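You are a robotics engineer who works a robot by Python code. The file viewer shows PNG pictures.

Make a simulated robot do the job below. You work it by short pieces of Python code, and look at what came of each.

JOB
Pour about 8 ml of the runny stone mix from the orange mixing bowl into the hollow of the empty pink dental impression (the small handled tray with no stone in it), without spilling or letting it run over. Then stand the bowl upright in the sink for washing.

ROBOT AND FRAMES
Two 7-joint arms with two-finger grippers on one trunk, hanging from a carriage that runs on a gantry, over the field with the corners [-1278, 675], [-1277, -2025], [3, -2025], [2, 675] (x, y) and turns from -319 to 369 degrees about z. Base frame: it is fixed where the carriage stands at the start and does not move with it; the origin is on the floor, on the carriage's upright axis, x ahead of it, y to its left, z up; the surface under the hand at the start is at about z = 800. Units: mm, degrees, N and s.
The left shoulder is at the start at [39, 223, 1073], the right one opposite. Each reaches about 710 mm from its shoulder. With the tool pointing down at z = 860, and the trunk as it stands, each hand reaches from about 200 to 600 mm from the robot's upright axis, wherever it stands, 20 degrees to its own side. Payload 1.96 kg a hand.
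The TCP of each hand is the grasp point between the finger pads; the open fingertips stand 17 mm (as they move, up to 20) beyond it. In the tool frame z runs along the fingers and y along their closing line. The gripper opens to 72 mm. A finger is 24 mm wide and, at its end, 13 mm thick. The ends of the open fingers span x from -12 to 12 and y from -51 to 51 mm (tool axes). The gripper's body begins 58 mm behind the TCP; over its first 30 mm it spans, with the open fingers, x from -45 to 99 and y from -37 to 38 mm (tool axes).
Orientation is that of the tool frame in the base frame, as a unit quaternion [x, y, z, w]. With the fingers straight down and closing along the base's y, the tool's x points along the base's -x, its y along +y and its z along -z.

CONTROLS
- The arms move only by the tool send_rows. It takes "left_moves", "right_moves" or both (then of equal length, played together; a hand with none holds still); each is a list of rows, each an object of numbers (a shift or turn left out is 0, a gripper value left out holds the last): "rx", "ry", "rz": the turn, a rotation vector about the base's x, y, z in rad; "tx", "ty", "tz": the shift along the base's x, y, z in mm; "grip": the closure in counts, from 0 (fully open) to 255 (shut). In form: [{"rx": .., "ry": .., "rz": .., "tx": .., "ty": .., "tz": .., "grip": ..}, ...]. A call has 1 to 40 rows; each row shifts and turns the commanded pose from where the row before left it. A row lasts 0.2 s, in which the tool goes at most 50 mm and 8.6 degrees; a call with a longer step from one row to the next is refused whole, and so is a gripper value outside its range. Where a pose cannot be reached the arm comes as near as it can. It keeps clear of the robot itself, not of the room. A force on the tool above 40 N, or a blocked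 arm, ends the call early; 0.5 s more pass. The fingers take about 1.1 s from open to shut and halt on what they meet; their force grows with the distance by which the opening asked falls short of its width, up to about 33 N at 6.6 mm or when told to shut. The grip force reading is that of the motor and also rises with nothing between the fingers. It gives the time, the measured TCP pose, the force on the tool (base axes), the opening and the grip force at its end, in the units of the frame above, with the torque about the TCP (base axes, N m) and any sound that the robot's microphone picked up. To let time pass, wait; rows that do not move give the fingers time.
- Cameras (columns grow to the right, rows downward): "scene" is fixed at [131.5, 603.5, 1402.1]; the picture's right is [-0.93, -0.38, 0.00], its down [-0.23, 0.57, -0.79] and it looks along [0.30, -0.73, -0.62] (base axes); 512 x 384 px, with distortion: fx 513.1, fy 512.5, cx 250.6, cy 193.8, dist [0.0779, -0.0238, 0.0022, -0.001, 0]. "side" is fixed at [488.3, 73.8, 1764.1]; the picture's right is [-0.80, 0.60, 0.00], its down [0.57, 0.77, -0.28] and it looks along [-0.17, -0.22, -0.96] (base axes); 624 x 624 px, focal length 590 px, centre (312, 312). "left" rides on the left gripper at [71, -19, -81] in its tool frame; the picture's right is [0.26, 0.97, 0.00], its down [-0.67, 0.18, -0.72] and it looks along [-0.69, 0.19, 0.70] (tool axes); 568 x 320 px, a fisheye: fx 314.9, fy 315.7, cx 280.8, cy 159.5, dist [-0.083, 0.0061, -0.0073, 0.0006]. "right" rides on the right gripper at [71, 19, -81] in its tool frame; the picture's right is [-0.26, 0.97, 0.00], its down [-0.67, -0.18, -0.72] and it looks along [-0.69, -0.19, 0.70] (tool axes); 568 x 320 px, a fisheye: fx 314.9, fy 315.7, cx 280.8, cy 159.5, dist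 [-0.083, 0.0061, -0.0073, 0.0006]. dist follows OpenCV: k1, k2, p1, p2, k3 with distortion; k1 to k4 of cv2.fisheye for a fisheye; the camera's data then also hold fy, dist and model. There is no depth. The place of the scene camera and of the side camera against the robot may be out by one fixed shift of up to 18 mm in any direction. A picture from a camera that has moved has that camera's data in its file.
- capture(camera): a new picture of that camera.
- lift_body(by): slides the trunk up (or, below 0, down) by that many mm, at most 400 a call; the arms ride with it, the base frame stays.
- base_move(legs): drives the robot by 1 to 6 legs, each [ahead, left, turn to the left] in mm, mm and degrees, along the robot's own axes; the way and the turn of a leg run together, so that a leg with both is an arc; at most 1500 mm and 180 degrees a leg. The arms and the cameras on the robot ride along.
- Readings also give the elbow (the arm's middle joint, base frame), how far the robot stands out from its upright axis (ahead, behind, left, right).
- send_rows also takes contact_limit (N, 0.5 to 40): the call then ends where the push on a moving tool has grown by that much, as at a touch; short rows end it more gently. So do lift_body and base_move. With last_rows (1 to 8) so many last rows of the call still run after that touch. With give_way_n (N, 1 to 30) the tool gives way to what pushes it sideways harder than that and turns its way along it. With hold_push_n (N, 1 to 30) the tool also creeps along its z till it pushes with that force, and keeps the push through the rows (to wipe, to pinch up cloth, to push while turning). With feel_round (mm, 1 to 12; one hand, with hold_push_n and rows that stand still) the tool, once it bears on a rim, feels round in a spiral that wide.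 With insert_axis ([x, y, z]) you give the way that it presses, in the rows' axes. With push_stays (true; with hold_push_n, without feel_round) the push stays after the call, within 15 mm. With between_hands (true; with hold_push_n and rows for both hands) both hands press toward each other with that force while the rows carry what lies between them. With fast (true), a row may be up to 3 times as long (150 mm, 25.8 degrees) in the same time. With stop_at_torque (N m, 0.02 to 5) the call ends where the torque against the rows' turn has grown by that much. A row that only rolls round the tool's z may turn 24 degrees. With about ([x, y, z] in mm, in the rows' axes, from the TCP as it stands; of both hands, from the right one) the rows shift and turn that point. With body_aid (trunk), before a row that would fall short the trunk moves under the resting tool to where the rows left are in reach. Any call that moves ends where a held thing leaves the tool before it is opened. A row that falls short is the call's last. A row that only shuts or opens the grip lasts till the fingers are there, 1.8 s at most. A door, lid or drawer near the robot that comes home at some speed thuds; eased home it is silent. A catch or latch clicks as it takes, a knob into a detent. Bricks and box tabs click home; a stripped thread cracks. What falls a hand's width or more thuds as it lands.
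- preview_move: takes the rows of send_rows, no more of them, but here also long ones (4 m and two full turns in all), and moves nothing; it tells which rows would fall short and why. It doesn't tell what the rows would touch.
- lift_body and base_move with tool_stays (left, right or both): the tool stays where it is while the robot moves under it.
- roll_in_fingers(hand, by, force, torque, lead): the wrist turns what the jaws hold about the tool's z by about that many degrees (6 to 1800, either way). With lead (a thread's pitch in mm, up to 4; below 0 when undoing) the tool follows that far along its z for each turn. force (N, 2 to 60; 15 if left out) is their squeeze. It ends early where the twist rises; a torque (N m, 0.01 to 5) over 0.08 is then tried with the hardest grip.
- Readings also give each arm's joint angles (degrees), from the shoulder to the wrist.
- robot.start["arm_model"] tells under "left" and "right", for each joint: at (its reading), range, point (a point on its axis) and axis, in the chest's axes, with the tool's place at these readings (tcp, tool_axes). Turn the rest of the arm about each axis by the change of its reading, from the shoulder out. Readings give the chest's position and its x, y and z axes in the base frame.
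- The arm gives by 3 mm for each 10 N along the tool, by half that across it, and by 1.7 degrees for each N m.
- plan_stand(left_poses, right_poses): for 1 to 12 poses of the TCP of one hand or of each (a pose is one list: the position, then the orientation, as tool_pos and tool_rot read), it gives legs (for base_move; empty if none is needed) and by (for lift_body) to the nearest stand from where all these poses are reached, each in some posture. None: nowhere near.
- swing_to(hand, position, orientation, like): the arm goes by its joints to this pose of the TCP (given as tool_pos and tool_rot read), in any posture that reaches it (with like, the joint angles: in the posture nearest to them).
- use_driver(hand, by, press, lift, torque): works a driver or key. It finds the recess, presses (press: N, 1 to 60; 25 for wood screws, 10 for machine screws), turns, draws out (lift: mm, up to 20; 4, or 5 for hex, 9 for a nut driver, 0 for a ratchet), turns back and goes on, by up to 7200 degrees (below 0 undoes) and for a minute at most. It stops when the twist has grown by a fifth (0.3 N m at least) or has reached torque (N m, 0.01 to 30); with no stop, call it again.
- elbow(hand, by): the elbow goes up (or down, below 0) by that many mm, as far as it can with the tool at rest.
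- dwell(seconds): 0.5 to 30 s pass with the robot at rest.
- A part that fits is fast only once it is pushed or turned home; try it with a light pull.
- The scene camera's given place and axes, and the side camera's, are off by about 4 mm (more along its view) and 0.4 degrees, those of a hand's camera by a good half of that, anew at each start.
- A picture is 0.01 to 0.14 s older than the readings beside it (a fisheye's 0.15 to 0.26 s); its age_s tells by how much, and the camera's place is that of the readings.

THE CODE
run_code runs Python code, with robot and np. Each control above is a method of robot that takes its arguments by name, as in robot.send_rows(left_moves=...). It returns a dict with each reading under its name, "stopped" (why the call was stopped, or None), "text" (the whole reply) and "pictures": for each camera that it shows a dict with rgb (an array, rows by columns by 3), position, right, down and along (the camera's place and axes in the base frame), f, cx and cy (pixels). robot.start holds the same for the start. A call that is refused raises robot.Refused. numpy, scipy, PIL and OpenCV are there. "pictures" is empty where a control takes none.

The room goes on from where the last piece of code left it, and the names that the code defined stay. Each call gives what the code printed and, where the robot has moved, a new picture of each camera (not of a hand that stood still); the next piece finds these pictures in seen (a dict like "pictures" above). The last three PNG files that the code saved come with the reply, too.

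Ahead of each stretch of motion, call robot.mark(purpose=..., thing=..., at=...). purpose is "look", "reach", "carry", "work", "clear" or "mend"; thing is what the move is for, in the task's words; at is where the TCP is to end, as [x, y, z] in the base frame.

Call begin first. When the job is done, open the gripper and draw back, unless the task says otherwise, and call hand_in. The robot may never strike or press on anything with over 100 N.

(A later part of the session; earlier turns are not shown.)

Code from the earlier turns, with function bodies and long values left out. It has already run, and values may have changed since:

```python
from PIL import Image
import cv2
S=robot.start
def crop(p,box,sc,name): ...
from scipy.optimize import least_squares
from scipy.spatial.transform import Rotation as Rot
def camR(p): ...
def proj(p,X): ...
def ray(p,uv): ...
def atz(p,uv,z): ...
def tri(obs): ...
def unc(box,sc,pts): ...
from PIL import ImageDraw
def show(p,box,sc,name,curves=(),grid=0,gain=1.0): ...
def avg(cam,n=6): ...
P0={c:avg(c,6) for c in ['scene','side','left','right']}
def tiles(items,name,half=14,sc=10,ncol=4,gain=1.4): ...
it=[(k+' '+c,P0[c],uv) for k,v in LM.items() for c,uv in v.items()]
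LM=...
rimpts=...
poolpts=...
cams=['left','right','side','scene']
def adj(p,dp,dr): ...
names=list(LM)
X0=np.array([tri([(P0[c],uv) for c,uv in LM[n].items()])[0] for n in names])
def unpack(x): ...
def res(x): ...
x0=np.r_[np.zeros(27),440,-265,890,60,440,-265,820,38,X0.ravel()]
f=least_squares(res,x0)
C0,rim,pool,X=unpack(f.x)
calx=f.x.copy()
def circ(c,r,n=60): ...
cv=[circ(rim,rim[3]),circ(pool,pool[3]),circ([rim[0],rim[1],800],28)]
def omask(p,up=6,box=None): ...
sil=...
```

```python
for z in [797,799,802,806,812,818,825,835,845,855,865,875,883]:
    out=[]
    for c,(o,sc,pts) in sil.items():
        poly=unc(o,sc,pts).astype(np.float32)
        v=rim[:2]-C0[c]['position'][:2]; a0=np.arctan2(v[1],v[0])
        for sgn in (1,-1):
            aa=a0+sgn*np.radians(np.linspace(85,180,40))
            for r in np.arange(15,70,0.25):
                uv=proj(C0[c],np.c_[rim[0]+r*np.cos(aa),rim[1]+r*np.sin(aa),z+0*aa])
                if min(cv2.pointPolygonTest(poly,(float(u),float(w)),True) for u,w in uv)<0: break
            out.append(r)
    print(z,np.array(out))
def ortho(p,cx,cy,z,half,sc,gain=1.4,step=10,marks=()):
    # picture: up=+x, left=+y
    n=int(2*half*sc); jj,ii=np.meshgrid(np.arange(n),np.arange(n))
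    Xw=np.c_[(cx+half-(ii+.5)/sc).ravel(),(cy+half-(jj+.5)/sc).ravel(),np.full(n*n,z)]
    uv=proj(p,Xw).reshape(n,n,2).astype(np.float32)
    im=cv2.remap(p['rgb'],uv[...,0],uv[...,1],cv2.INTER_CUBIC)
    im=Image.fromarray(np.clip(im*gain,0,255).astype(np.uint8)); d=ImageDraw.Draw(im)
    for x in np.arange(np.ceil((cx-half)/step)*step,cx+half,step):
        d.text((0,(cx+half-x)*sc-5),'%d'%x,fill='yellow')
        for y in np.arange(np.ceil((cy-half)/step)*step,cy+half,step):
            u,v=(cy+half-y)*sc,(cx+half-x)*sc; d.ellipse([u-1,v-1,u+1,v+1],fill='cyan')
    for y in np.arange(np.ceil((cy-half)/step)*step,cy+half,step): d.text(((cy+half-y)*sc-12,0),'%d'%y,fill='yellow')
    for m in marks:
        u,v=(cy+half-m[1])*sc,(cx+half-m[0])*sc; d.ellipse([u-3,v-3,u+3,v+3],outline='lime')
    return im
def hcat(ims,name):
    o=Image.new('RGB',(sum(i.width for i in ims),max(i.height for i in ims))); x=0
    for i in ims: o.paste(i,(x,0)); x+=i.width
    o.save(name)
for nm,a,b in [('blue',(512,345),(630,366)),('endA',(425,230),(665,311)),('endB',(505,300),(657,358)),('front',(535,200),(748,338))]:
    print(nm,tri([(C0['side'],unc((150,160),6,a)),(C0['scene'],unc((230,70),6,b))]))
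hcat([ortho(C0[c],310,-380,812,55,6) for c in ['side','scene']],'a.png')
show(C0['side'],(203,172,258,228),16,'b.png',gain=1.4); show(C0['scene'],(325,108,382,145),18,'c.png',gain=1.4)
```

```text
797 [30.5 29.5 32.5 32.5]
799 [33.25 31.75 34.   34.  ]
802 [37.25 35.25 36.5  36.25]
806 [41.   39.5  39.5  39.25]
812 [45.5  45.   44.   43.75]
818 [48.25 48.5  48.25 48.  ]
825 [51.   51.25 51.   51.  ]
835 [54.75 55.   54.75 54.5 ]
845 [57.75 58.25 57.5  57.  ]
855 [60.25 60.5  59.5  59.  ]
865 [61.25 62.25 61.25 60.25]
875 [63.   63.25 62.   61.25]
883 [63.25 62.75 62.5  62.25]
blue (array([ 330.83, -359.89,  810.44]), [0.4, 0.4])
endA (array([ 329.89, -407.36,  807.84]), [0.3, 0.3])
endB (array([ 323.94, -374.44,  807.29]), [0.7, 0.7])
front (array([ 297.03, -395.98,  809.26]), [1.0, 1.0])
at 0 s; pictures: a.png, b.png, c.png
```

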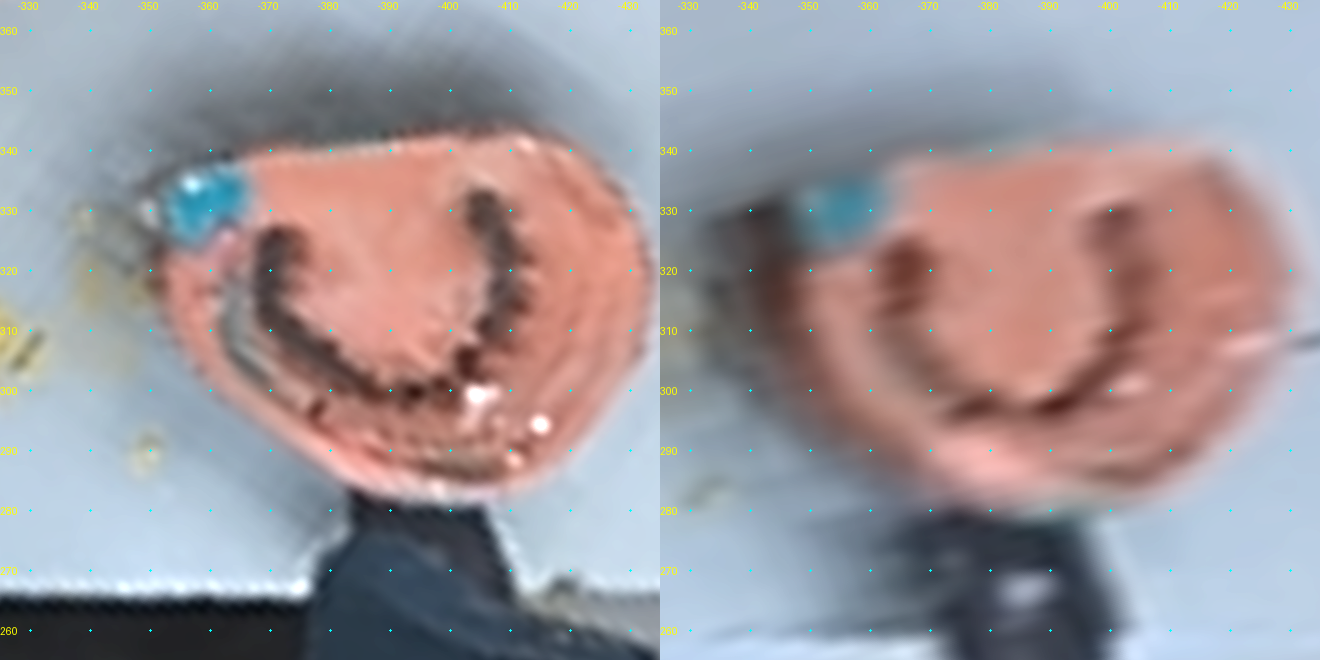

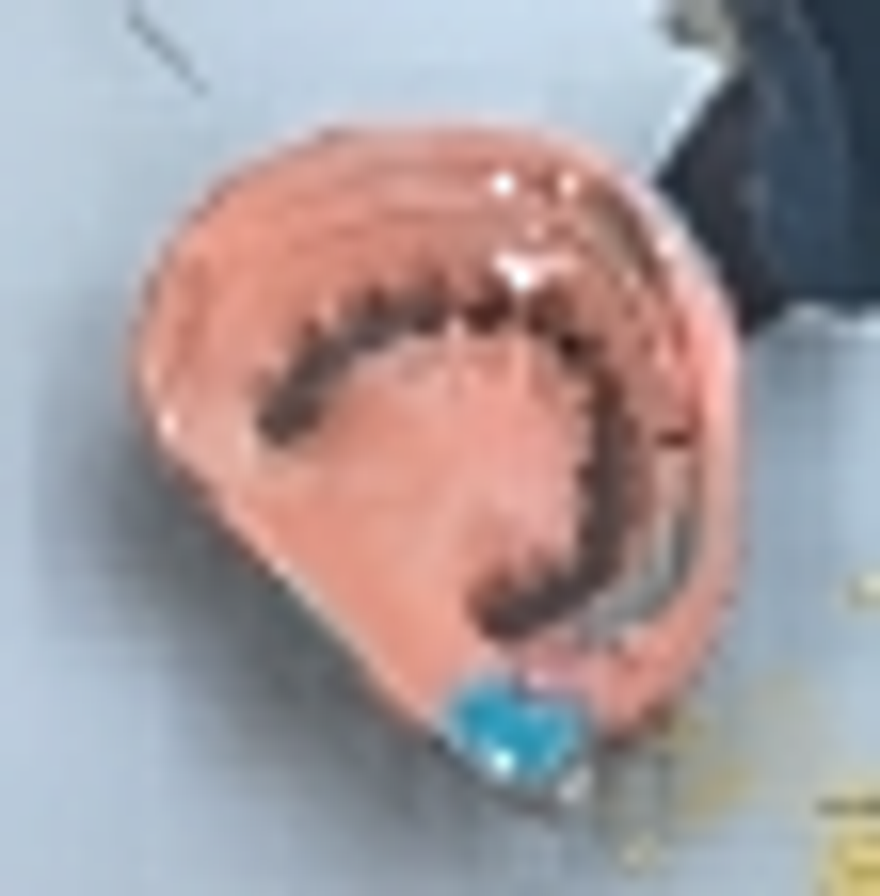

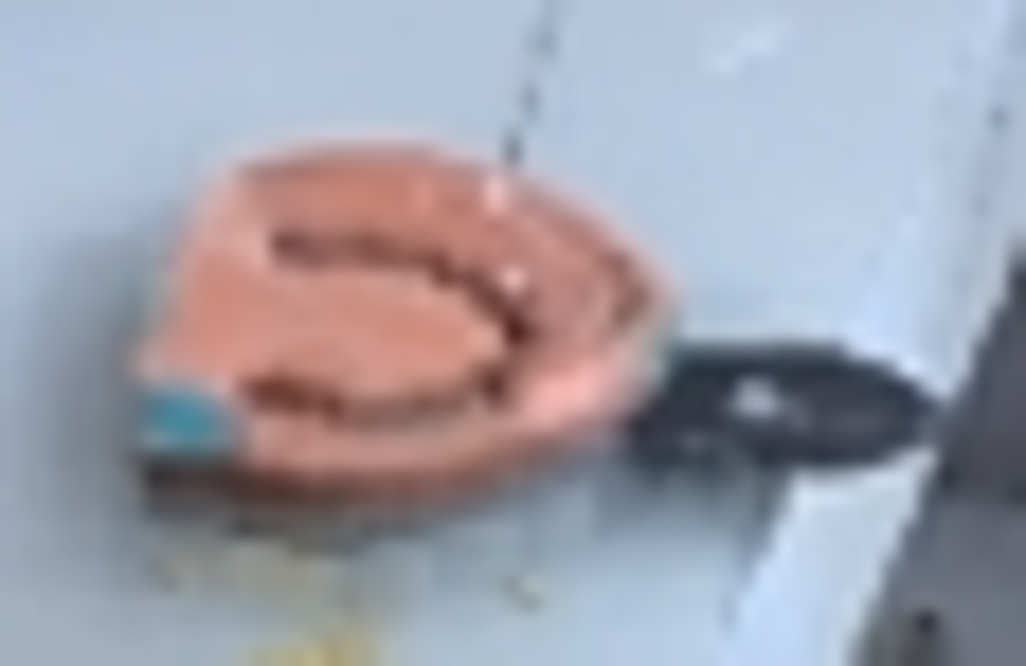

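```python
Rz=lambda a:Rot.from_euler('z',a,degrees=True)
def e(a): return np.array([np.cos(np.radians(a)),np.sin(np.radians(a)),0.])
Z=np.array([0,0,1.])
def grasp_pose(g,phi=9,depth=14,rmid=60.5):
    rin=-e(g); ph=np.radians(phi)
    tz=-Z*np.cos(ph)+rin*np.sin(ph); ty=rin*np.cos(ph)+Z*np.sin(ph); tx=np.cross(ty,tz)
    return rim[:3]+e(g)*rmid-Z*depth, Rot.from_matrix(np.c_[tx,ty,tz])
def rows_from(poses,p0,R0,grips=None):
    rows=[]
    for i,(p,R) in enumerate(poses):
        dr=(R*R0.inv()).as_rotvec(); dp=p-p0
        r=dict(tx=float(dp[0]),ty=float(dp[1]),tz=float(dp[2]),rx=float(dr[0]),ry=float(dr[1]),rz=float(dr[2]))
        if grips is not None and grips[i] is not None: r['grip']=float(grips[i])
        rows.append(r); p0,R0=p,R
    return rows
pS=np.array(S['right_tool_pos']); RS=Rot.from_quat(S['right_tool_rot'])
def pour_pose0(g,D,d,th,lipw):
    pg,Rg=grasp_pose(g); lipb=e(g+D)*62.5
    Rb=Rot.from_rotvec(np.cross(Z,e(d))*np.radians(th))*Rz(d-g-D)
    c=np.array(lipw)-Rb.apply(lipb)
    return c+Rb.apply(pg-rim[:3]),Rb*Rg,c,Rb
# hand camera in tool frame
camp_t=RS.inv().apply(P0['right']['position']-pS); camax_t={k:RS.inv().apply(P0['right'][k]) for k in['right','down','along']}
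def handcam(p,R):
    q=dict(P0['right']); q['position']=p+R.apply(camp_t)
    for k in camax_t: q[k]=R.apply(camax_t[k])
    return q
imp=np.array([312,-393,810.])
def blocked(p,R,c,Rb,cam):
    pts=np.vstack([circ(imp,24,12),circ(imp,12,6),imp]); n=0
    for q in pts:
        v=cam-q; v/=np.linalg.norm(v); L=q+np.arange(5,500,4)[:,None]*v; T=R.inv().apply(L-p); B=Rb.inv().apply(L-c)
        h=((T[:,2]<-58)&(T[:,2]>-110)&(T[:,0]>-45)&(T[:,0]<99)&(abs(T[:,1])<40))|((T[:,2]<-58)&(T[:,2]>-225)&(np.hypot(T[:,0],T[:,1])<50))|((T[:,2]>-58)&(T[:,2]<20)&(abs(T[:,0])<14)&(abs(T[:,1])<28))
        b=(B[:,2]<0)&(B[:,2]>-86)&(np.hypot(B[:,0],B[:,1])<64+B[:,2]*0.25)
        n+=(h|b).any()
    return n
g=-90
for D in(90,115):
  for d in(30,50,70,90):
    pg,Rg=grasp_pose(g)
    poses=[(pg+Z*60,Rg),(pg,Rg),(pg+Z*40,Rg)]+[pour_pose0(g,D,d,th,[312,-393,zz])[:2] for th,zz in((10,915),(40,875),(60,845),(70,833),(80,830))]
    pv=robot.preview_move(right_moves=rows_from(poses,pS,RS))
    p,R,c,Rb=pour_pose0(g,D,d,72,[312,-393,833]); hc=handcam(p,R)
    print(D,d,'tcp',p,'wrist',p-R.apply([0,0,173]),'blocked',[blocked(p,R,c,Rb,C0[k]['position']) for k in('side','scene')],'lip,imp px',proj(hc,[[312,-393,833],imp,imp+e(d)*28]).round().tolist())
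    print('   ',pv['text'])
```

```text
90 30 tcp [ 313.99 -461.71  888.11] wrist [ 468.26 -403.89  940.92] blocked [np.int64(5), np.int64(0)] lip,imp px [[436.0, 213.0], [425.0, 224.0], [440.0, 269.0]]
    every row is in reach
90 50 tcp [ 337.37 -456.88  888.11] wrist [ 462.56 -349.79  940.92] blocked [np.int64(5), np.int64(0)] lip,imp px [[436.0, 213.0], [425.0, 224.0], [440.0, 269.0]]
    every row is in reach
90 70 tcp [ 357.69 -444.35  888.11] wrist [ 438.7  -300.9   940.92] blocked [np.int64(5), np.int64(0)] lip,imp px [[436.0, 213.0], [425.0, 224.0], [440.0, 269.0]]
    every row is in reach
90 90 tcp [ 372.5  -425.63  888.11] wrist [ 399.56 -263.12  940.92] blocked [np.int64(10), np.int64(0)] lip,imp px [[436.0, 213.0], [425.0, 224.0], [440.0, 269.0]]
    every row is in reach
115 30 tcp [ 304.32 -460.75  912.43] wrist [ 454.25 -402.51  976.11] blocked [np.int64(5), np.int64(0)] lip,imp px [[478.0, 188.0], [477.0, 195.0], [497.0, 235.0]]
    every row is in reach
115 50 tcp [ 327.95 -459.29  912.43] wrist [ 448.93 -353.28  976.11] blocked [np.int64(5), np.int64(0)] lip,imp px [[478.0, 188.0], [477.0, 195.0], [497.0, 235.0]]
    every row is in reach
115 70 tcp [ 349.66 -449.84  912.43] wrist [ 427.08 -308.84  976.11] blocked [np.int64(5), np.int64(0)] lip,imp px [[478.0, 188.0], [477.0, 195.0], [497.0, 235.0]]
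    every row is in reach
115 90 tcp [ 366.83 -433.53  912.43] wrist [ 391.36 -274.56  976.11] blocked [np.int64(14), np.int64(0)] lip,imp px [[478.0, 188.0], [477.0, 195.0], [497.0, 235.0]]
    every row is in reach
at 0 s; pictures: scene, side
```

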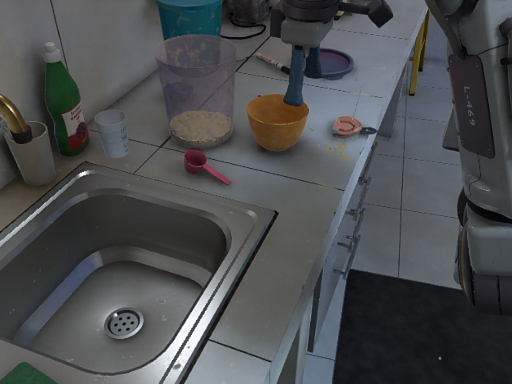

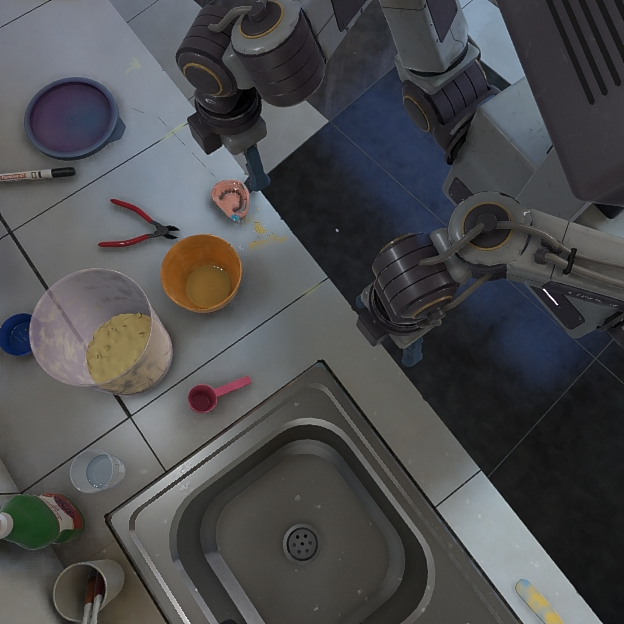

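```python
AM=S['arm_model']['right']; chest=np.array(S['chest position'])
def fk(q,chest=chest):
    R=Rot.identity(); t=np.zeros(3); pts=[]
    for i in range(7):
        a=np.array(AM['axis'][i]); p=np.array(AM['point'][i]); pts.append(R.apply(p)+t+chest)
        Ri=Rot.from_rotvec(a/np.linalg.norm(a)*np.radians(q[i]-AM['at'][i]))
        t=t+R.apply(p-Ri.apply(p)); R=R*Ri
    return R.apply(AM['tcp'])+t+chest, R*Rot.from_matrix(np.array(AM['tool_axes']).T), np.array(pts)
lo,hi=np.array(AM['range']).T
def ik(p,R,q0,chest=chest):
    def r(q):
        a,b,_=fk(q,chest); m=np.maximum(0,15-np.minimum(q-lo,hi-q))
        return np.r_[a-p,(b*R.inv()).as_rotvec()*300,(q-q0)*0.02,m*0.03]
    f=least_squares(r,np.clip(q0,lo+.01,hi-.01),bounds=(lo,hi)); return f.x,np.linalg.norm(f.fun[:6])
for D,d in((105,50),(105,70),(105,90),(105,110),(120,70),(120,90)):
    q=np.array(S['right_joint angles']); pg,Rg=grasp_pose(-85)
    poses=[((pg+pS)/2,Rg),(pg+Z*60,Rg),(pg,Rg)]+[pour_pose0(-85,D,d,th,[312,-393,zz])[:2] for th,zz in((10,915),(40,875),(60,845),(70,833),(78,830))]
    print(D,d)
    for i,(p,R) in enumerate(poses):
        q,er=ik(p,R,q)
        if i in(2,4,7): print('  ',q.round(),round(er,2),'elbow',fk(q)[2][3].round())
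# inner profile (z from the rim)
zo=np.array([797,799,802,806,812,818,825,835,845,855,865,875,883.])-883
ro=np.array([31,33.3,36.3,39.8,44.5,48.2,51.1,54.8,57.6,59.8,61.4,62.8,63.8])
zi=np.array([801,803,806,812,818,825,835,845,855,865,875,883.])-883
ri=np.array([18,25,31,37.5,42,46.2,50.6,53.9,56.4,58.3,60,61.3])
def vol(n,h,zi=zi,ri=ri):
    zz=np.linspace(zi[0],0,600); r=np.interp(zz,zi,ri); s=max(np.hypot(n[0],n[1]),1e-6)
    u=np.clip((n[2]*zz-h)/s/r,-1,1); A=r*r*(np.arccos(u)-u*np.sqrt(1-u*u)); return A.sum()*(zz[1]-zz[0])/1000
print('V0',vol([0,0,1],-71))
for th in range(60,82,2):
    t=np.radians(th); n=np.array([-np.sin(t),0,np.cos(t)]); low=min(-np.sin(t)*ro+np.cos(t)*zo)+np.sin(t)*61.3
    print(th,round(vol(n,-np.sin(t)*61.3),1),'belly',round(low,1))
print('tub rim', atz(C0['side'],[(30,330),(90,268),(151,325),(92,386)],975), atz(C0['right'],[(287,220),(345,179),(330,249)],975))
```

```text
105 50
   [125.  37.  27.  78.  49. -42. -55.] 0.0 elbow [ 229. -369. 1176.]
   [129.  18. -11.  84.  60. -50. -97.] 0.0 elbow [ 246. -306. 1208.]
   [  88.  -11.  -46.   61.   62.  -81. -100.] 0.01 elbow [ 297. -192. 1043.]
105 70
   [125.  37.  27.  78.  49. -42. -55.] 0.0 elbow [ 229. -369. 1176.]
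   [ 132.   14.  -10.   90.   53.  -40. -104.] 0.0 elbow [ 245. -289. 1220.]
   [101. -12. -20.  75.  72. -48. -98.] 0.0 elbow [ 296. -180. 1096.]
105 90
   [125.  37.  27.  78.  49. -42. -55.] 0.0 elbow [ 229. -369. 1176.]
   [ 135.   10.   -8.   97.   47.  -28. -111.] 0.01 elbow [ 238. -273. 1235.]
   [111. -12.  -7.  93.  71. -24. -90.] 0.0 elbow [ 287. -170. 1138.]
105 110
   [125.  37.  27.  78.  49. -42. -55.] 0.0 elbow [ 229. -369. 1176.]
   [ 140.    8.   -7.  106.   40.  -15. -120.] 0.01 elbow [ 225. -264. 1251.]
   [117. -13.   1. 110.  71.  -3. -82.] 0.0 elbow [ 277. -163. 1162.]
120 70
   [125.  37.  27.  78.  49. -42. -55.] 0.0 elbow [ 229. -369. 1176.]
   [136.  19.  -7.  92.  57. -36. -93.] 0.0 elbow [ 228. -309. 1231.]
   [108.  -9. -15.  81.  73. -44. -82.] 0.0 elbow [ 292. -187. 1126.]
120 90
   [125.  37.  27.  78.  49. -42. -55.] 0.0 elbow [ 229. -369. 1176.]
   [ 139.   15.   -7.   98.   49.  -27. -101.] 0.01 elbow [ 224. -294. 1244.]
   [116. -10.  -4.  98.  71. -21. -75.] 0.0 elbow [ 281. -181. 1163.]
V0 32.68254656528527
60 46.4 belly -21.2
62 36.8 belly -18.9
64 28.4 belly -16.7
66 21.0 belly -14.5
68 14.8 belly -12.3
70 9.8 belly -10.3
72 5.9 belly -8.7
74 3.1 belly -7.0
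76 1.3 belly -5.6
78 0.3 belly -4.4
80 0.0 belly -3.4
tub rim [[ 681.56 -312.27  975.  ]
 [ 568.53 -341.72  975.  ]
 [ 543.78 -219.09  975.  ]
 [ 652.8  -194.4   975.  ]] [[ 606.97 -346.41  975.  ]
 [ 542.89 -260.48  975.  ]
 [ 710.09 -301.34  975.  ]]
at 0 s; pictures: none, as the robot has not moved
```

```python
from scipy.interpolate import CubicSpline, PchipInterpolator
from scipy.spatial.transform import Slerp
def ease(n): 
    t=np.arange(1,n+1)/n; return t*t*(3-2*t)
def bez(ps,s):
    ps=[np.array(p,float) for p in ps]
    while len(ps)>1: ps=[a*(1-s)+b*s for a,b in zip(ps[:-1],ps[1:])]
    return ps[0]
def slerp(Ra,Rb,s): return Rot.from_rotvec((Rb*Ra.inv()).as_rotvec()*s)*Ra
cmd=[pS.copy(),RS]
def go(poses,grips=None,quiet=False,**kw):
    global last
    rows=rows_from(poses,cmd[0],cmd[1],grips)
    last=robot.send_rows(right_moves=rows,**kw)
    cmd[0],cmd[1]=poses[-1]
    pm=np.array(last['right_tool_pos']); Rm=Rot.from_quat(last['right_tool_rot'])
    if not quiet: print(last['text'])
    print('stopped',last['stopped'],'err',pm-cmd[0],np.degrees((Rm*cmd[1].inv()).as_rotvec()))
    return last
g=-90; pg,Rg=grasp_pose(g); tzg=Rg.apply([0,0,1]); pre=pg-tzg*55
poses=[(bez([pS,pg-tzg*150,pre],s),slerp(RS,Rg,s)) for s in ease(11)]
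print(robot.preview_move(right_moves=rows_from(poses,pS,RS))['text'])
robot.mark(purpose='reach',thing='orange mixing bowl',at=[float(v) for v in pg])
go(poses,grips=[round(125*s) for s in ease(11)])
H1=avg('right',5)
show(H1,(0,0,568,320),2.4,'a.png',[circ(rim,rim[3],120),circ(pool,pool[3]),[pg]],gain=1.3)
```

```text
every row is in reach
clock: 2.8
left_tool_pos: [312.1, -6.6, 1095.1]
left_tool_rot: [0.001, 1.0, -0.001, 0.0]
left_wrist_force: [0.1, 0.2, 0.3]
left_wrist_torque: [0.01, 0.02, 0.0]
left_gripper_width: 71.8
left_gripper_force: 0.0
left_joint angles: [161.1, -4.2, 56.9, 89.9, 45.1, -70.7, 12.5]
left_elbow: [138.2, 180.9, 1313.4]
right_tool_pos: [440.5, -350.1, 922.3]
right_tool_rot: [-0.002, 0.997, 0.079, 0.0]
right_wrist_force: [0.0, 0.0, -0.3]
right_wrist_torque: [0.0, 0.03, 0.01]
right_gripper_width: 36.4
right_gripper_force: 0.1
right_joint angles: [135.1, 34.7, 19.7, 79.7, 48.2, -49.1, -49.6]
right_elbow: [214.8, -362.9, 1210.8]
right joints allow a turn about the tool's z of: [240.0, -200.0]
trunk travel left (down, up): [-396.0, 444.0]
robot x, y, heading: [1.2, -0.4, -0.1]
stands out: [490.0, 94.0, 282.0, 432.0]
chest position: [-1.9, 0.3, 1073.5]
chest axes: [[1.0, 0.0, 0.0], [0.0, 1.0, 0.0], [0.0, 0.0, 1.0]]
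stopped None err [ 1.34  0.67 -1.13] [ 0.06 -0.02  0.23]
at 3 s; pictures: scene, right, side, a.png
```

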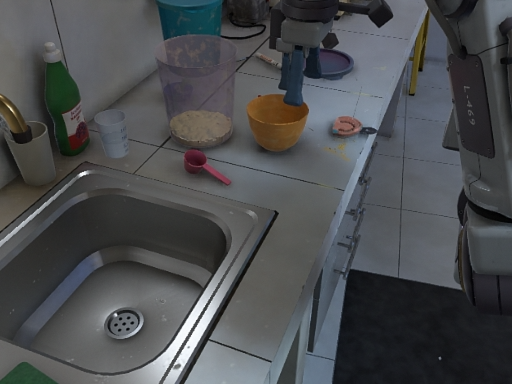

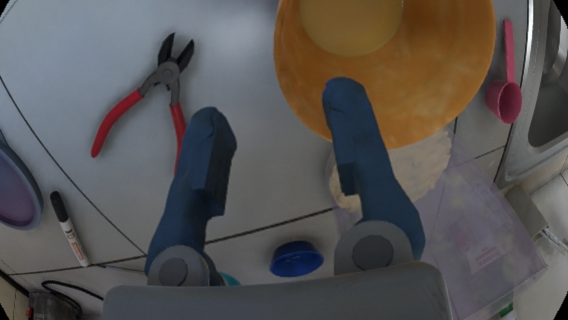

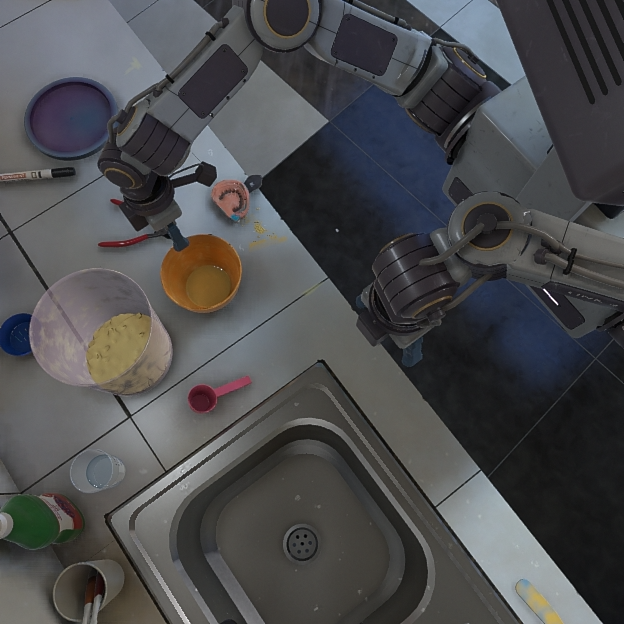

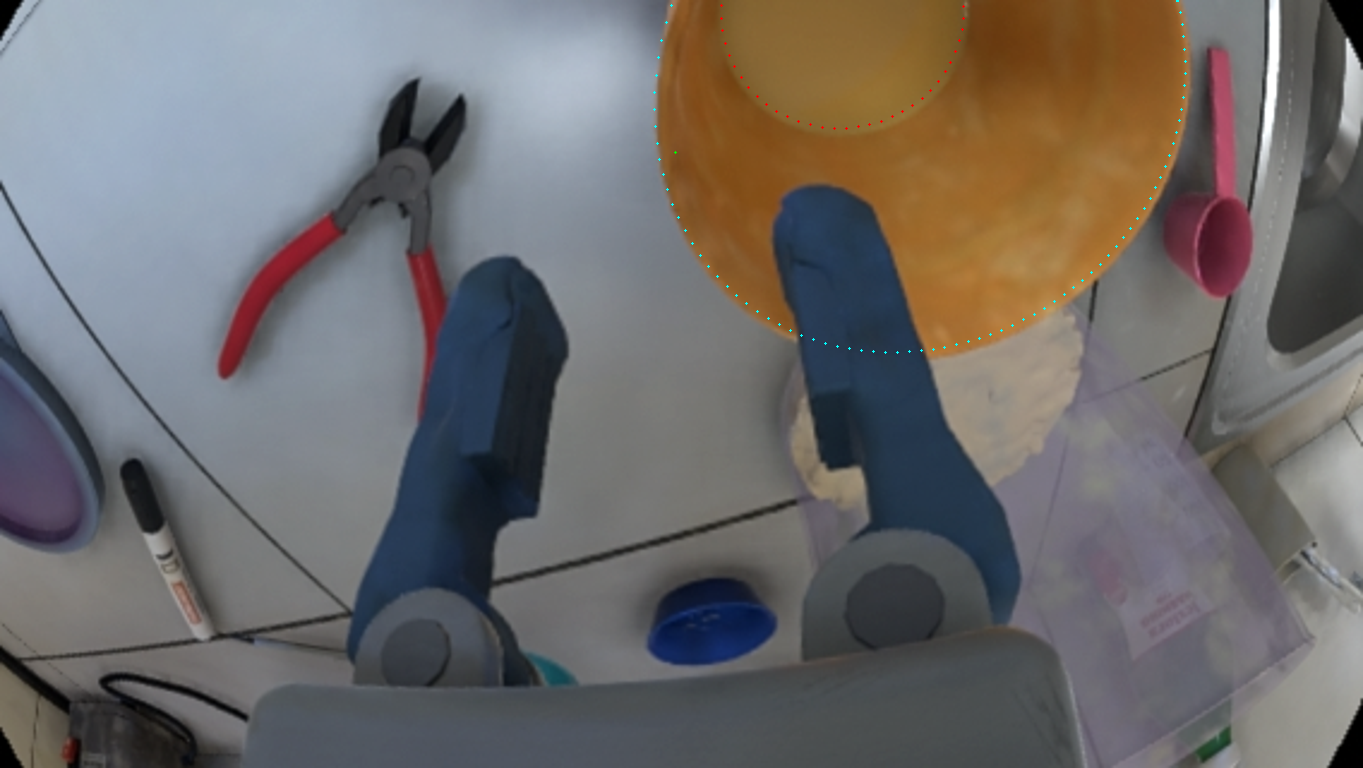

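```python
C1={c:adj(avg(c,8),calx[i*6:i*6+3]+calx[24:27],calx[i*6+3:i*6+6]) for i,c in((2,'side'),(3,'scene'))}
pg2=pg+np.array([-0.7,-0.4,0.5])
poses=[(pre+(pg2-pre)*s,Rg) for s in ease(5)]+[(pg2,Rg)]*3
go(poses,grips=[125,130,145,165,180,255,255,255])
H2=avg('right',8)
show(H2,(0,0,568,320),2.4,'a.png',[circ(rim,rim[3],120),circ(pool,pool[3]),[pg]],gain=1.3)
```

```text
clock: 5.4
left_tool_pos: [312.0, -6.6, 1095.1]
left_tool_rot: [0.001, 1.0, -0.001, 0.0]
left_wrist_force: [0.1, 0.4, 0.3]
left_mean force: [0.11, 0.15, -0.1]
left_wrist_torque: [0.01, 0.0, 0.02]
left_gripper_width: 71.8
left_gripper_force: 0.1
left_joint angles: [161.1, -4.2, 56.9, 89.9, 45.1, -70.7, 12.5]
left_elbow: [138.2, 180.9, 1313.4]
right_tool_pos: [439.2, -342.3, 870.3]
right_tool_rot: [-0.003, 0.997, 0.08, 0.001]
right_wrist_force: [-0.1, -0.1, -0.5]
right_mean force: [-0.02, 0.35, -0.01]
right_wrist_torque: [-0.05, -0.01, 0.03]
right_gripper_width: 2.5
right_gripper_force: 30.5
right_joint angles: [128.4, 37.1, 21.9, 82.3, 43.2, -41.6, -46.3]
right_elbow: [223.4, -372.4, 1187.6]
right joints allow a turn about the tool's z of: [240.0, -200.0]
trunk travel left (down, up): [-396.0, 444.0]
robot x, y, heading: [1.2, -0.4, -0.1]
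stands out: [488.0, 94.0, 282.0, 441.0]
chest position: [-2.0, 0.4, 1073.5]
chest axes: [[1.0, 0.0, -0.0001], [0.0, 1.0, 0.0001], [0.0001, -0.0001, 1.0]]
stopped None err [0.74 0.26 0.7 ] [ 0.18 -0.14  0.33]
at 5 s; pictures: scene, right, side, a.png
```

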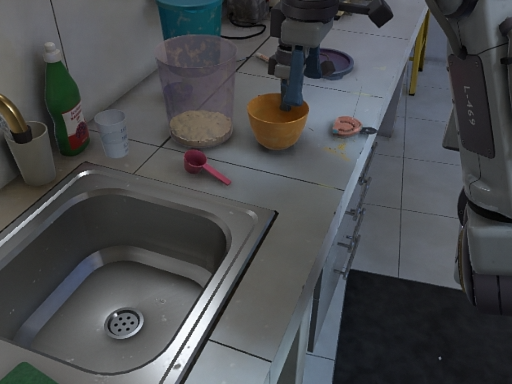

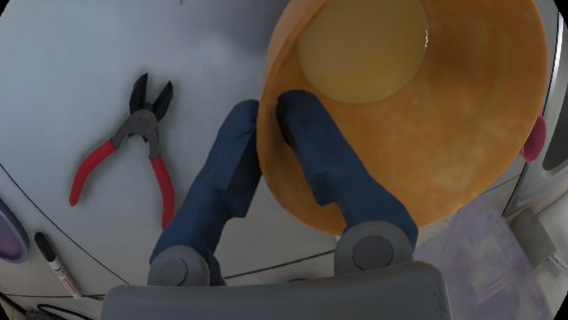

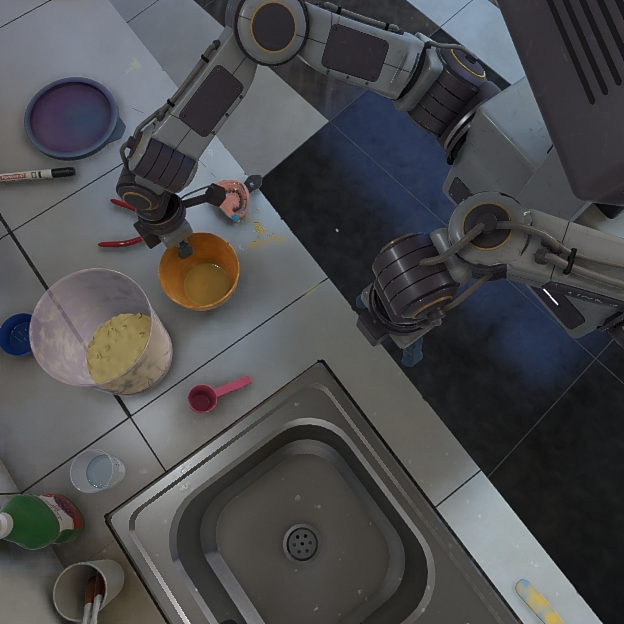

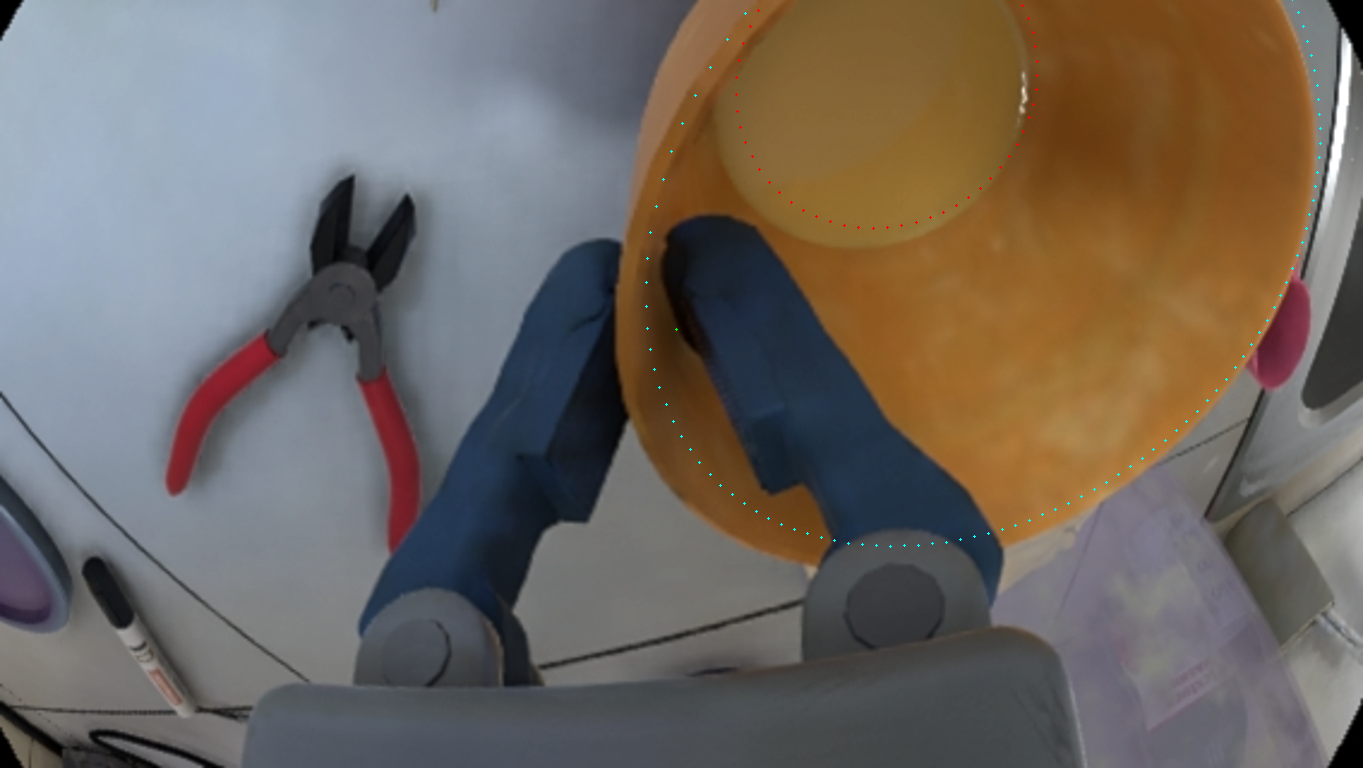

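```python
from scipy.ndimage import map_coordinates, gaussian_filter1d
def samp(img,uv): return map_coordinates(img,[uv[...,1],uv[...,0]],order=1,mode='nearest')
def rim_edges(p,c,Rb,w=10,n=120,R=64.2):
    a=np.linspace(0,360,n,endpoint=False); E=np.array([e(x) for x in a])
    Q=c+Rb.apply(E*R); uv=proj(p,Q); t=np.roll(uv,-1,0)-np.roll(uv,1,0); N=np.c_[t[:,1],-t[:,0]]; N/=np.linalg.norm(N,axis=1,keepdims=True)
    if ((uv-uv.mean(0))*N).sum()<0: N=-N
    wn=Rb.apply(E*np.cos(.17)-Z*np.sin(.17)); v=p['position']-Q; v/=np.linalg.norm(v,axis=1,keepdims=True)
    ok=(wn*v).sum(1)<-0.08
    im=p['rgb'].astype(float); F=(im[...,0]-im[...,2]); s=np.arange(-w,w+.01,.25); out=[]; Hh,Ww=F.shape
    for i in np.where(ok)[0]:
        L=uv[i]+s[:,None]*N[i]
        if L.min()<1 or L[:,0].max()>Ww-2 or L[:,1].max()>Hh-2: continue
        f=samp(F,L); gq=gaussian_filter1d(f,3,order=1); k=gq.argmin()
        if k<9 or k>len(s)-10: continue
        col=np.array([samp(im[...,j],L[k-9:k-8])[0] for j in range(3)])
        if f[k-9]-f[k+9]>35 and col[2]<0.55*col[0] and col[1]>0.5*col[0]: out.append(L[k])
    return np.array(out).reshape(-1,2)
def fit_bowl(ps,c,Rb,ws=(14,5,5),verbose=True):
    for it in range(2):
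        Ed=[rim_edges(p,c,Rb,w if it==0 else min(w,6)) for p,w in zip(ps,ws)]
        def r(x):
            Rn=Rot.from_rotvec(x[3:6])*Rb; n=Rn.apply(Z); cc=c+x[:3]; o=[[100*x[3:6]@Rb.apply(Z)]]
            for p,uv in zip(ps,Ed):
                if len(uv)==0: continue
                cu=proj(p,cc+Rn.apply(circ([0,0,0],64.2,720))); k=np.argmin(((uv[:,None]-cu[None])**2).sum(2),1)
                t=cu[(k+1)%720]-cu[k-1]; t/=np.linalg.norm(t,axis=1,keepdims=True); dd=uv-cu[k]
                mm=np.linalg.norm(cc-p['position'])/p['f']
                o.append((dd[:,0]*t[:,1]-dd[:,1]*t[:,0])*mm/(0.5 if mm<1 else 1.5))
            return np.concatenate(o)
        f=least_squares(r,np.zeros(6),loss='soft_l1',x_scale=[1,1,1,.01,.01,.01],diff_step=None)
        c=c+f.x[:3]; Rb=Rot.from_rotvec(f.x[3:6])*Rb
    if verbose: print('n',[len(x) for x in Ed],'rms',np.sqrt(np.mean(f.fun**2)).round(2),'c',c,'axis',Rb.apply(Z).round(4).tolist())
    return c,Rb,Ed
def fixed(n=5): return {c:adj(avg(c,n),calx[i*6:i*6+3]+calx[24:27],calx[i*6+3:i*6+6]) for i,c in((2,'side'),(3,'scene'))}
C2=fixed()
c1,Rb1,_=fit_bowl([H1,C1['side'],C1['scene']],rim[:3],Rot.identity())
c2,Rb2,Ed=fit_bowl([H2,C2['side'],C2['scene']],rim[:3]+[1,-3,1],Rot.identity())
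fit_bowl([H2],c2,Rb2); fit_bowl([C2['side'],C2['scene']],c2,Rb2,(5,5))
def rimc(c,Rb,R=64.2): return c+Rb.apply(circ([0,0,0],R,120))
show(H2,(0,0,568,320),2.4,'a.png',[rimc(c2,Rb2)],gain=1.3)
show(C2['scene'],(235,80,325,165),8,'b.png',[rimc(c2,Rb2)],gain=1.5)
T2=(np.array(last['right_tool_pos']),Rot.from_quat(last['right_tool_rot']))
```

```text
n [59, 65, 46] rms 0.58 c [ 439.47 -282.12  884.23] axis [-0.0163, -0.0216, 0.9996]
n [67, 64, 44] rms 0.83 c [ 440.29 -286.5   884.98] axis [-0.0186, -0.0117, 0.9998]
n [66] rms 0.14 c [ 441.82 -286.52  885.49] axis [-0.004, -0.005, 1.0]
n [65, 44] rms 0.39 c [ 440.18 -286.65  882.57] axis [-0.0037, 0.001, 1.0]
at 5 s; pictures: a.png, b.png
```

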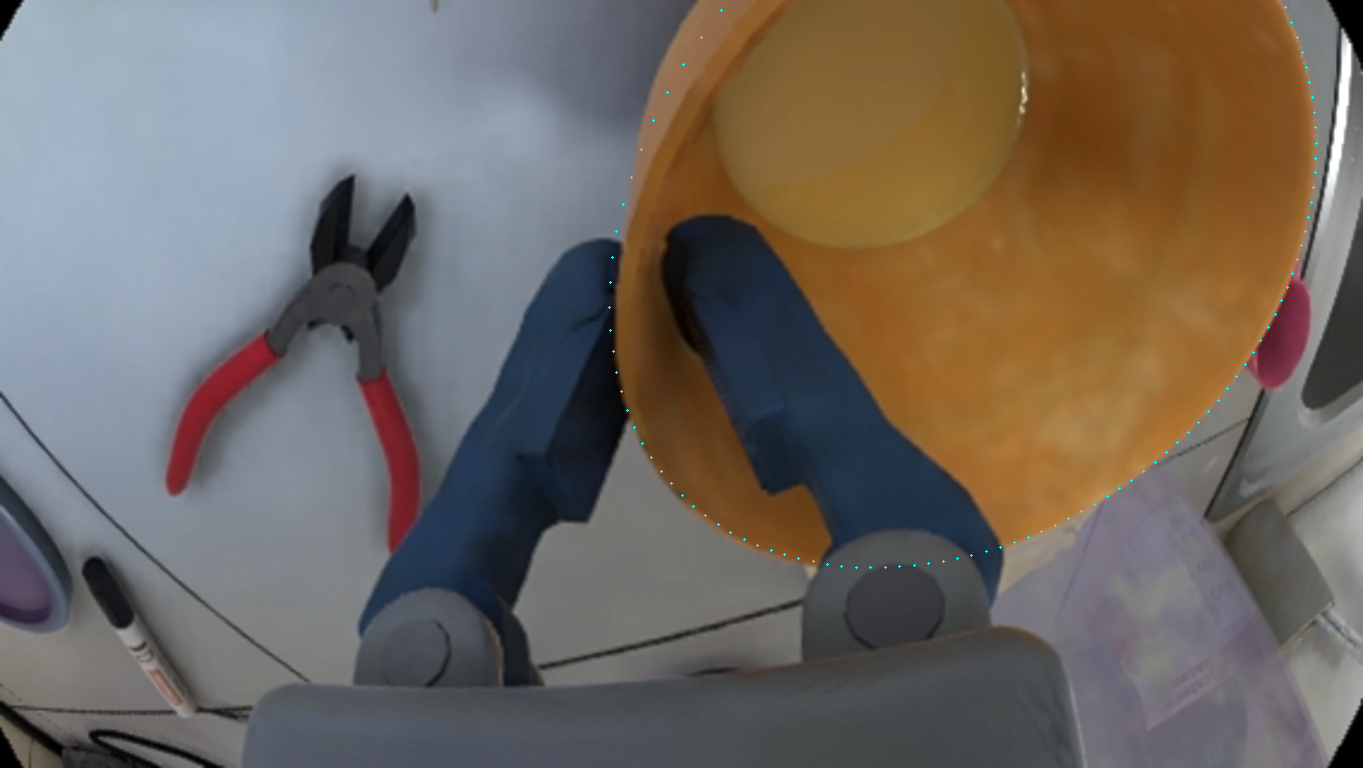

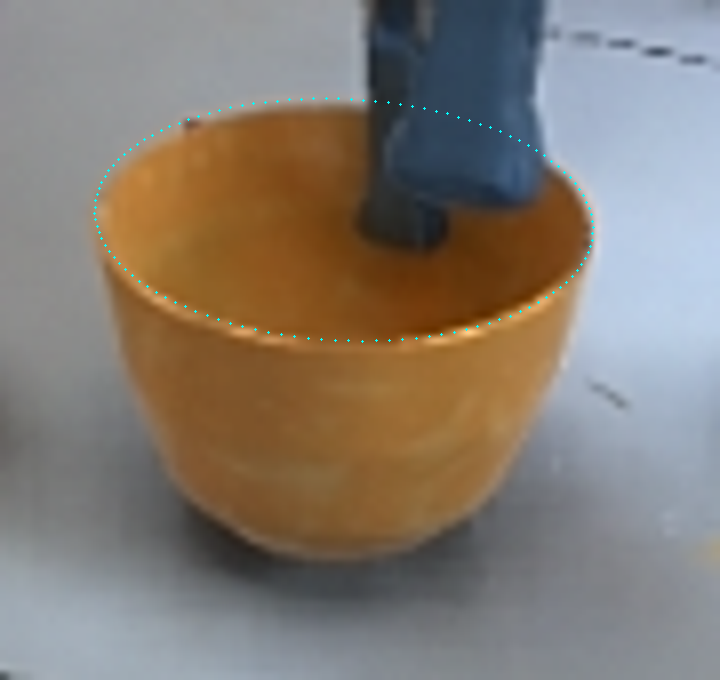

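```python
cT=T2[1].inv().apply(np.array([440.5,-286.6,883.5])-T2[0]); RT=T2[1].inv()   # bowl in tool frame
LA=18; dP=90; RL=62.0
def tool_of(c,Rb): 
    R=Rb*RT.inv(); return c-R.apply(cT),R
def bowl_of(p,R): return p+R.apply(cT),R*RT
def bowl_pour(th,lipw,d=dP):
    Rb=Rot.from_rotvec(np.cross(Z,e(d))*np.radians(th))*Rz(d-LA)
    return np.array(lipw,float)-Rb.apply(e(LA)*RL),Rb
surf=np.vstack([circ([0,0,z],r,48) for z,r in zip(zo,ro)])
def clear(c,Rb):
    Q=c+Rb.apply(surf); m=(abs(Q[:,0]-312)<36)&(abs(Q[:,1]+393)<46)
    return round(Q[:,2].min(),1), (round(Q[m,2].min(),1) if m.any() else None)
ca,Ra=bowl_of(*cmd); cb,Rbb=bowl_pour(35,[312,-397,885])
poses=[]
for s in ease(20):
    c=bez([ca,ca+Z*65,cb+[40,40,5],cb],s); sy=np.clip((s-0.1)/0.9,0,1); st=np.clip((s-0.45)/0.55,0,1)**1.5
    Rb=Rot.from_rotvec(np.cross(Z,e(LA+(dP-LA)*sy))*np.radians(35*st))*Rz((dP-LA)*sy)*slerp(Ra,Rot.identity(),s)
    poses.append(tool_of(c,Rb)); print(c,poses[-1][0],clear(c,Rb))
print(robot.preview_move(right_moves=rows_from(poses,*cmd))['text'])
robot.mark(purpose='carry',thing='orange mixing bowl to the pink dental impression',at=[float(v) for v in poses[-1][0]])
go(poses)
def meas(): return np.array(last['right_tool_pos']),Rot.from_quat(last['right_tool_rot'])
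H3=avg('right',8); C3=fixed(); T3=meas()
c3,Rb3=bowl_of(*T3); print(c3,Rb3.apply(Z).round(4).tolist())
c3h,Rb3h,_=fit_bowl([H3],c3,Rb3); fit_bowl([C3['side'],C3['scene']],c3,Rb3,(5,5))
show(H3,(0,0,568,320),2.4,'a.png',[rimc(c3h,Rb3h),circ(imp,25),[imp]],gain=1.3)
```

```text
[ 440.1  -286.85  884.03] [ 438.45 -342.58  871.  ] (np.float64(797.9), None)
[ 439.91 -287.11  887.89] [ 438.27 -342.84  874.86] (np.float64(801.8), None)
[ 439.17 -288.13  893.54] [ 437.54 -343.86  880.5 ] (np.float64(807.4), None)
[ 437.41 -290.53  900.2 ] [ 436.1  -346.27  887.16] (np.float64(814.1), None)
[ 434.18 -294.92  907.12] [ 436.96 -350.6   894.07] (np.float64(821.0), None)
[ 429.16 -301.73  913.61] [ 436.58 -356.98  900.55] (np.float64(827.5), None)
[ 422.18 -311.12  919.17] [ 434.66 -365.45  906.09] (np.float64(833.1), None)
[ 413.31 -322.99  923.45] [ 431.07 -375.82  910.36] (np.float64(837.4), None)
[ 402.79 -336.93  926.33] [ 425.88 -387.66  913.23] (np.float64(840.3), np.float64(888.4))
[ 391.06 -352.31  927.85] [ 419.19 -400.51  915.05] (np.float64(841.3), np.float64(857.3))
[ 378.66 -368.37  928.19] [ 411.34 -413.86  916.32] (np.float64(840.3), np.float64(842.8))
[ 366.18 -384.26  927.64] [ 403.   -426.81  917.06] (np.float64(838.3), np.float64(840.1))
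[ 354.22 -399.21  926.52] [ 394.76 -438.63  917.49] (np.float64(836.0), np.float64(836.7))
[ 343.28 -412.57  925.14] [ 387.08 -448.72  917.81] (np.float64(833.9), np.float64(833.9))
[ 333.75 -423.88  923.76] [ 380.3  -456.75  918.17] (np.float64(832.4), np.float64(832.4))
[ 325.89 -432.91  922.56] [ 374.66 -462.64  918.64] (np.float64(831.6), np.float64(832.5))
[ 319.79 -439.65  921.64] [ 370.26 -466.58  919.2 ] (np.float64(831.5), np.float64(838.0))
[ 315.47 -444.24  921.02] [ 367.11 -468.93  919.75] (np.float64(831.8), np.float64(840.4))
[ 312.88 -446.9   920.67] [ 365.22 -470.12  920.17] (np.float64(832.2), np.float64(844.0))
[ 312.   -447.79  920.56] [ 364.57 -470.47  920.33] (np.float64(832.4), np.float64(849.9))
every row is in reach
clock: 9.9
left_tool_pos: [312.0, -6.6, 1095.1]
left_tool_rot: [0.001, 1.0, -0.001, 0.0]
left_wrist_force: [-0.3, 0.4, 0.0]
left_wrist_torque: [0.0, 0.0, 0.04]
left_gripper_width: 71.8
left_gripper_force: 0.1
left_joint angles: [161.1, -4.2, 56.9, 89.9, 45.1, -70.7, 12.5]
left_elbow: [138.2, 180.9, 1313.4]
right_tool_pos: [365.2, -471.4, 920.5]
right_tool_rot: [-0.547, 0.788, -0.179, -0.221]
right_wrist_force: [0.6, 0.7, -1.9]
right_wrist_torque: [0.0, -0.09, -0.03]
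right_gripper_width: 3.1
right_gripper_force: 29.8
right_joint angles: [138.4, 11.0, -14.1, 97.5, 38.4, -32.3, -110.4]
right_elbow: [226.1, -280.8, 1244.8]
right joints allow a turn about the tool's z of: [300.0, -110.0]
trunk travel left (down, up): [-396.0, 444.0]
robot x, y, heading: [1.2, -0.4, -0.1]
stands out: [445.0, 94.0, 282.0, 497.0]
chest position: [-1.9, 0.4, 1073.5]
chest axes: [[1.0, 0.0, 0.0], [0.0, 1.0, 0.0001], [0.0, -0.0001, 1.0]]
stopped None err [ 0.63 -0.93  0.17] [ 0.08  0.02 -0.1 ]
[ 312.67 -448.63  920.78] [0.0012, 0.5725, 0.8199]
n [62] rms 0.27 c [ 309.89 -449.53  916.32] axis [-0.1116, 0.5982, 0.7935]
n [33, 60] rms 0.24 c [ 307.18 -453.1   913.62] axis [-0.1189, 0.585, 0.8022]
at 10 s; pictures: scene, right, side, a.png
```

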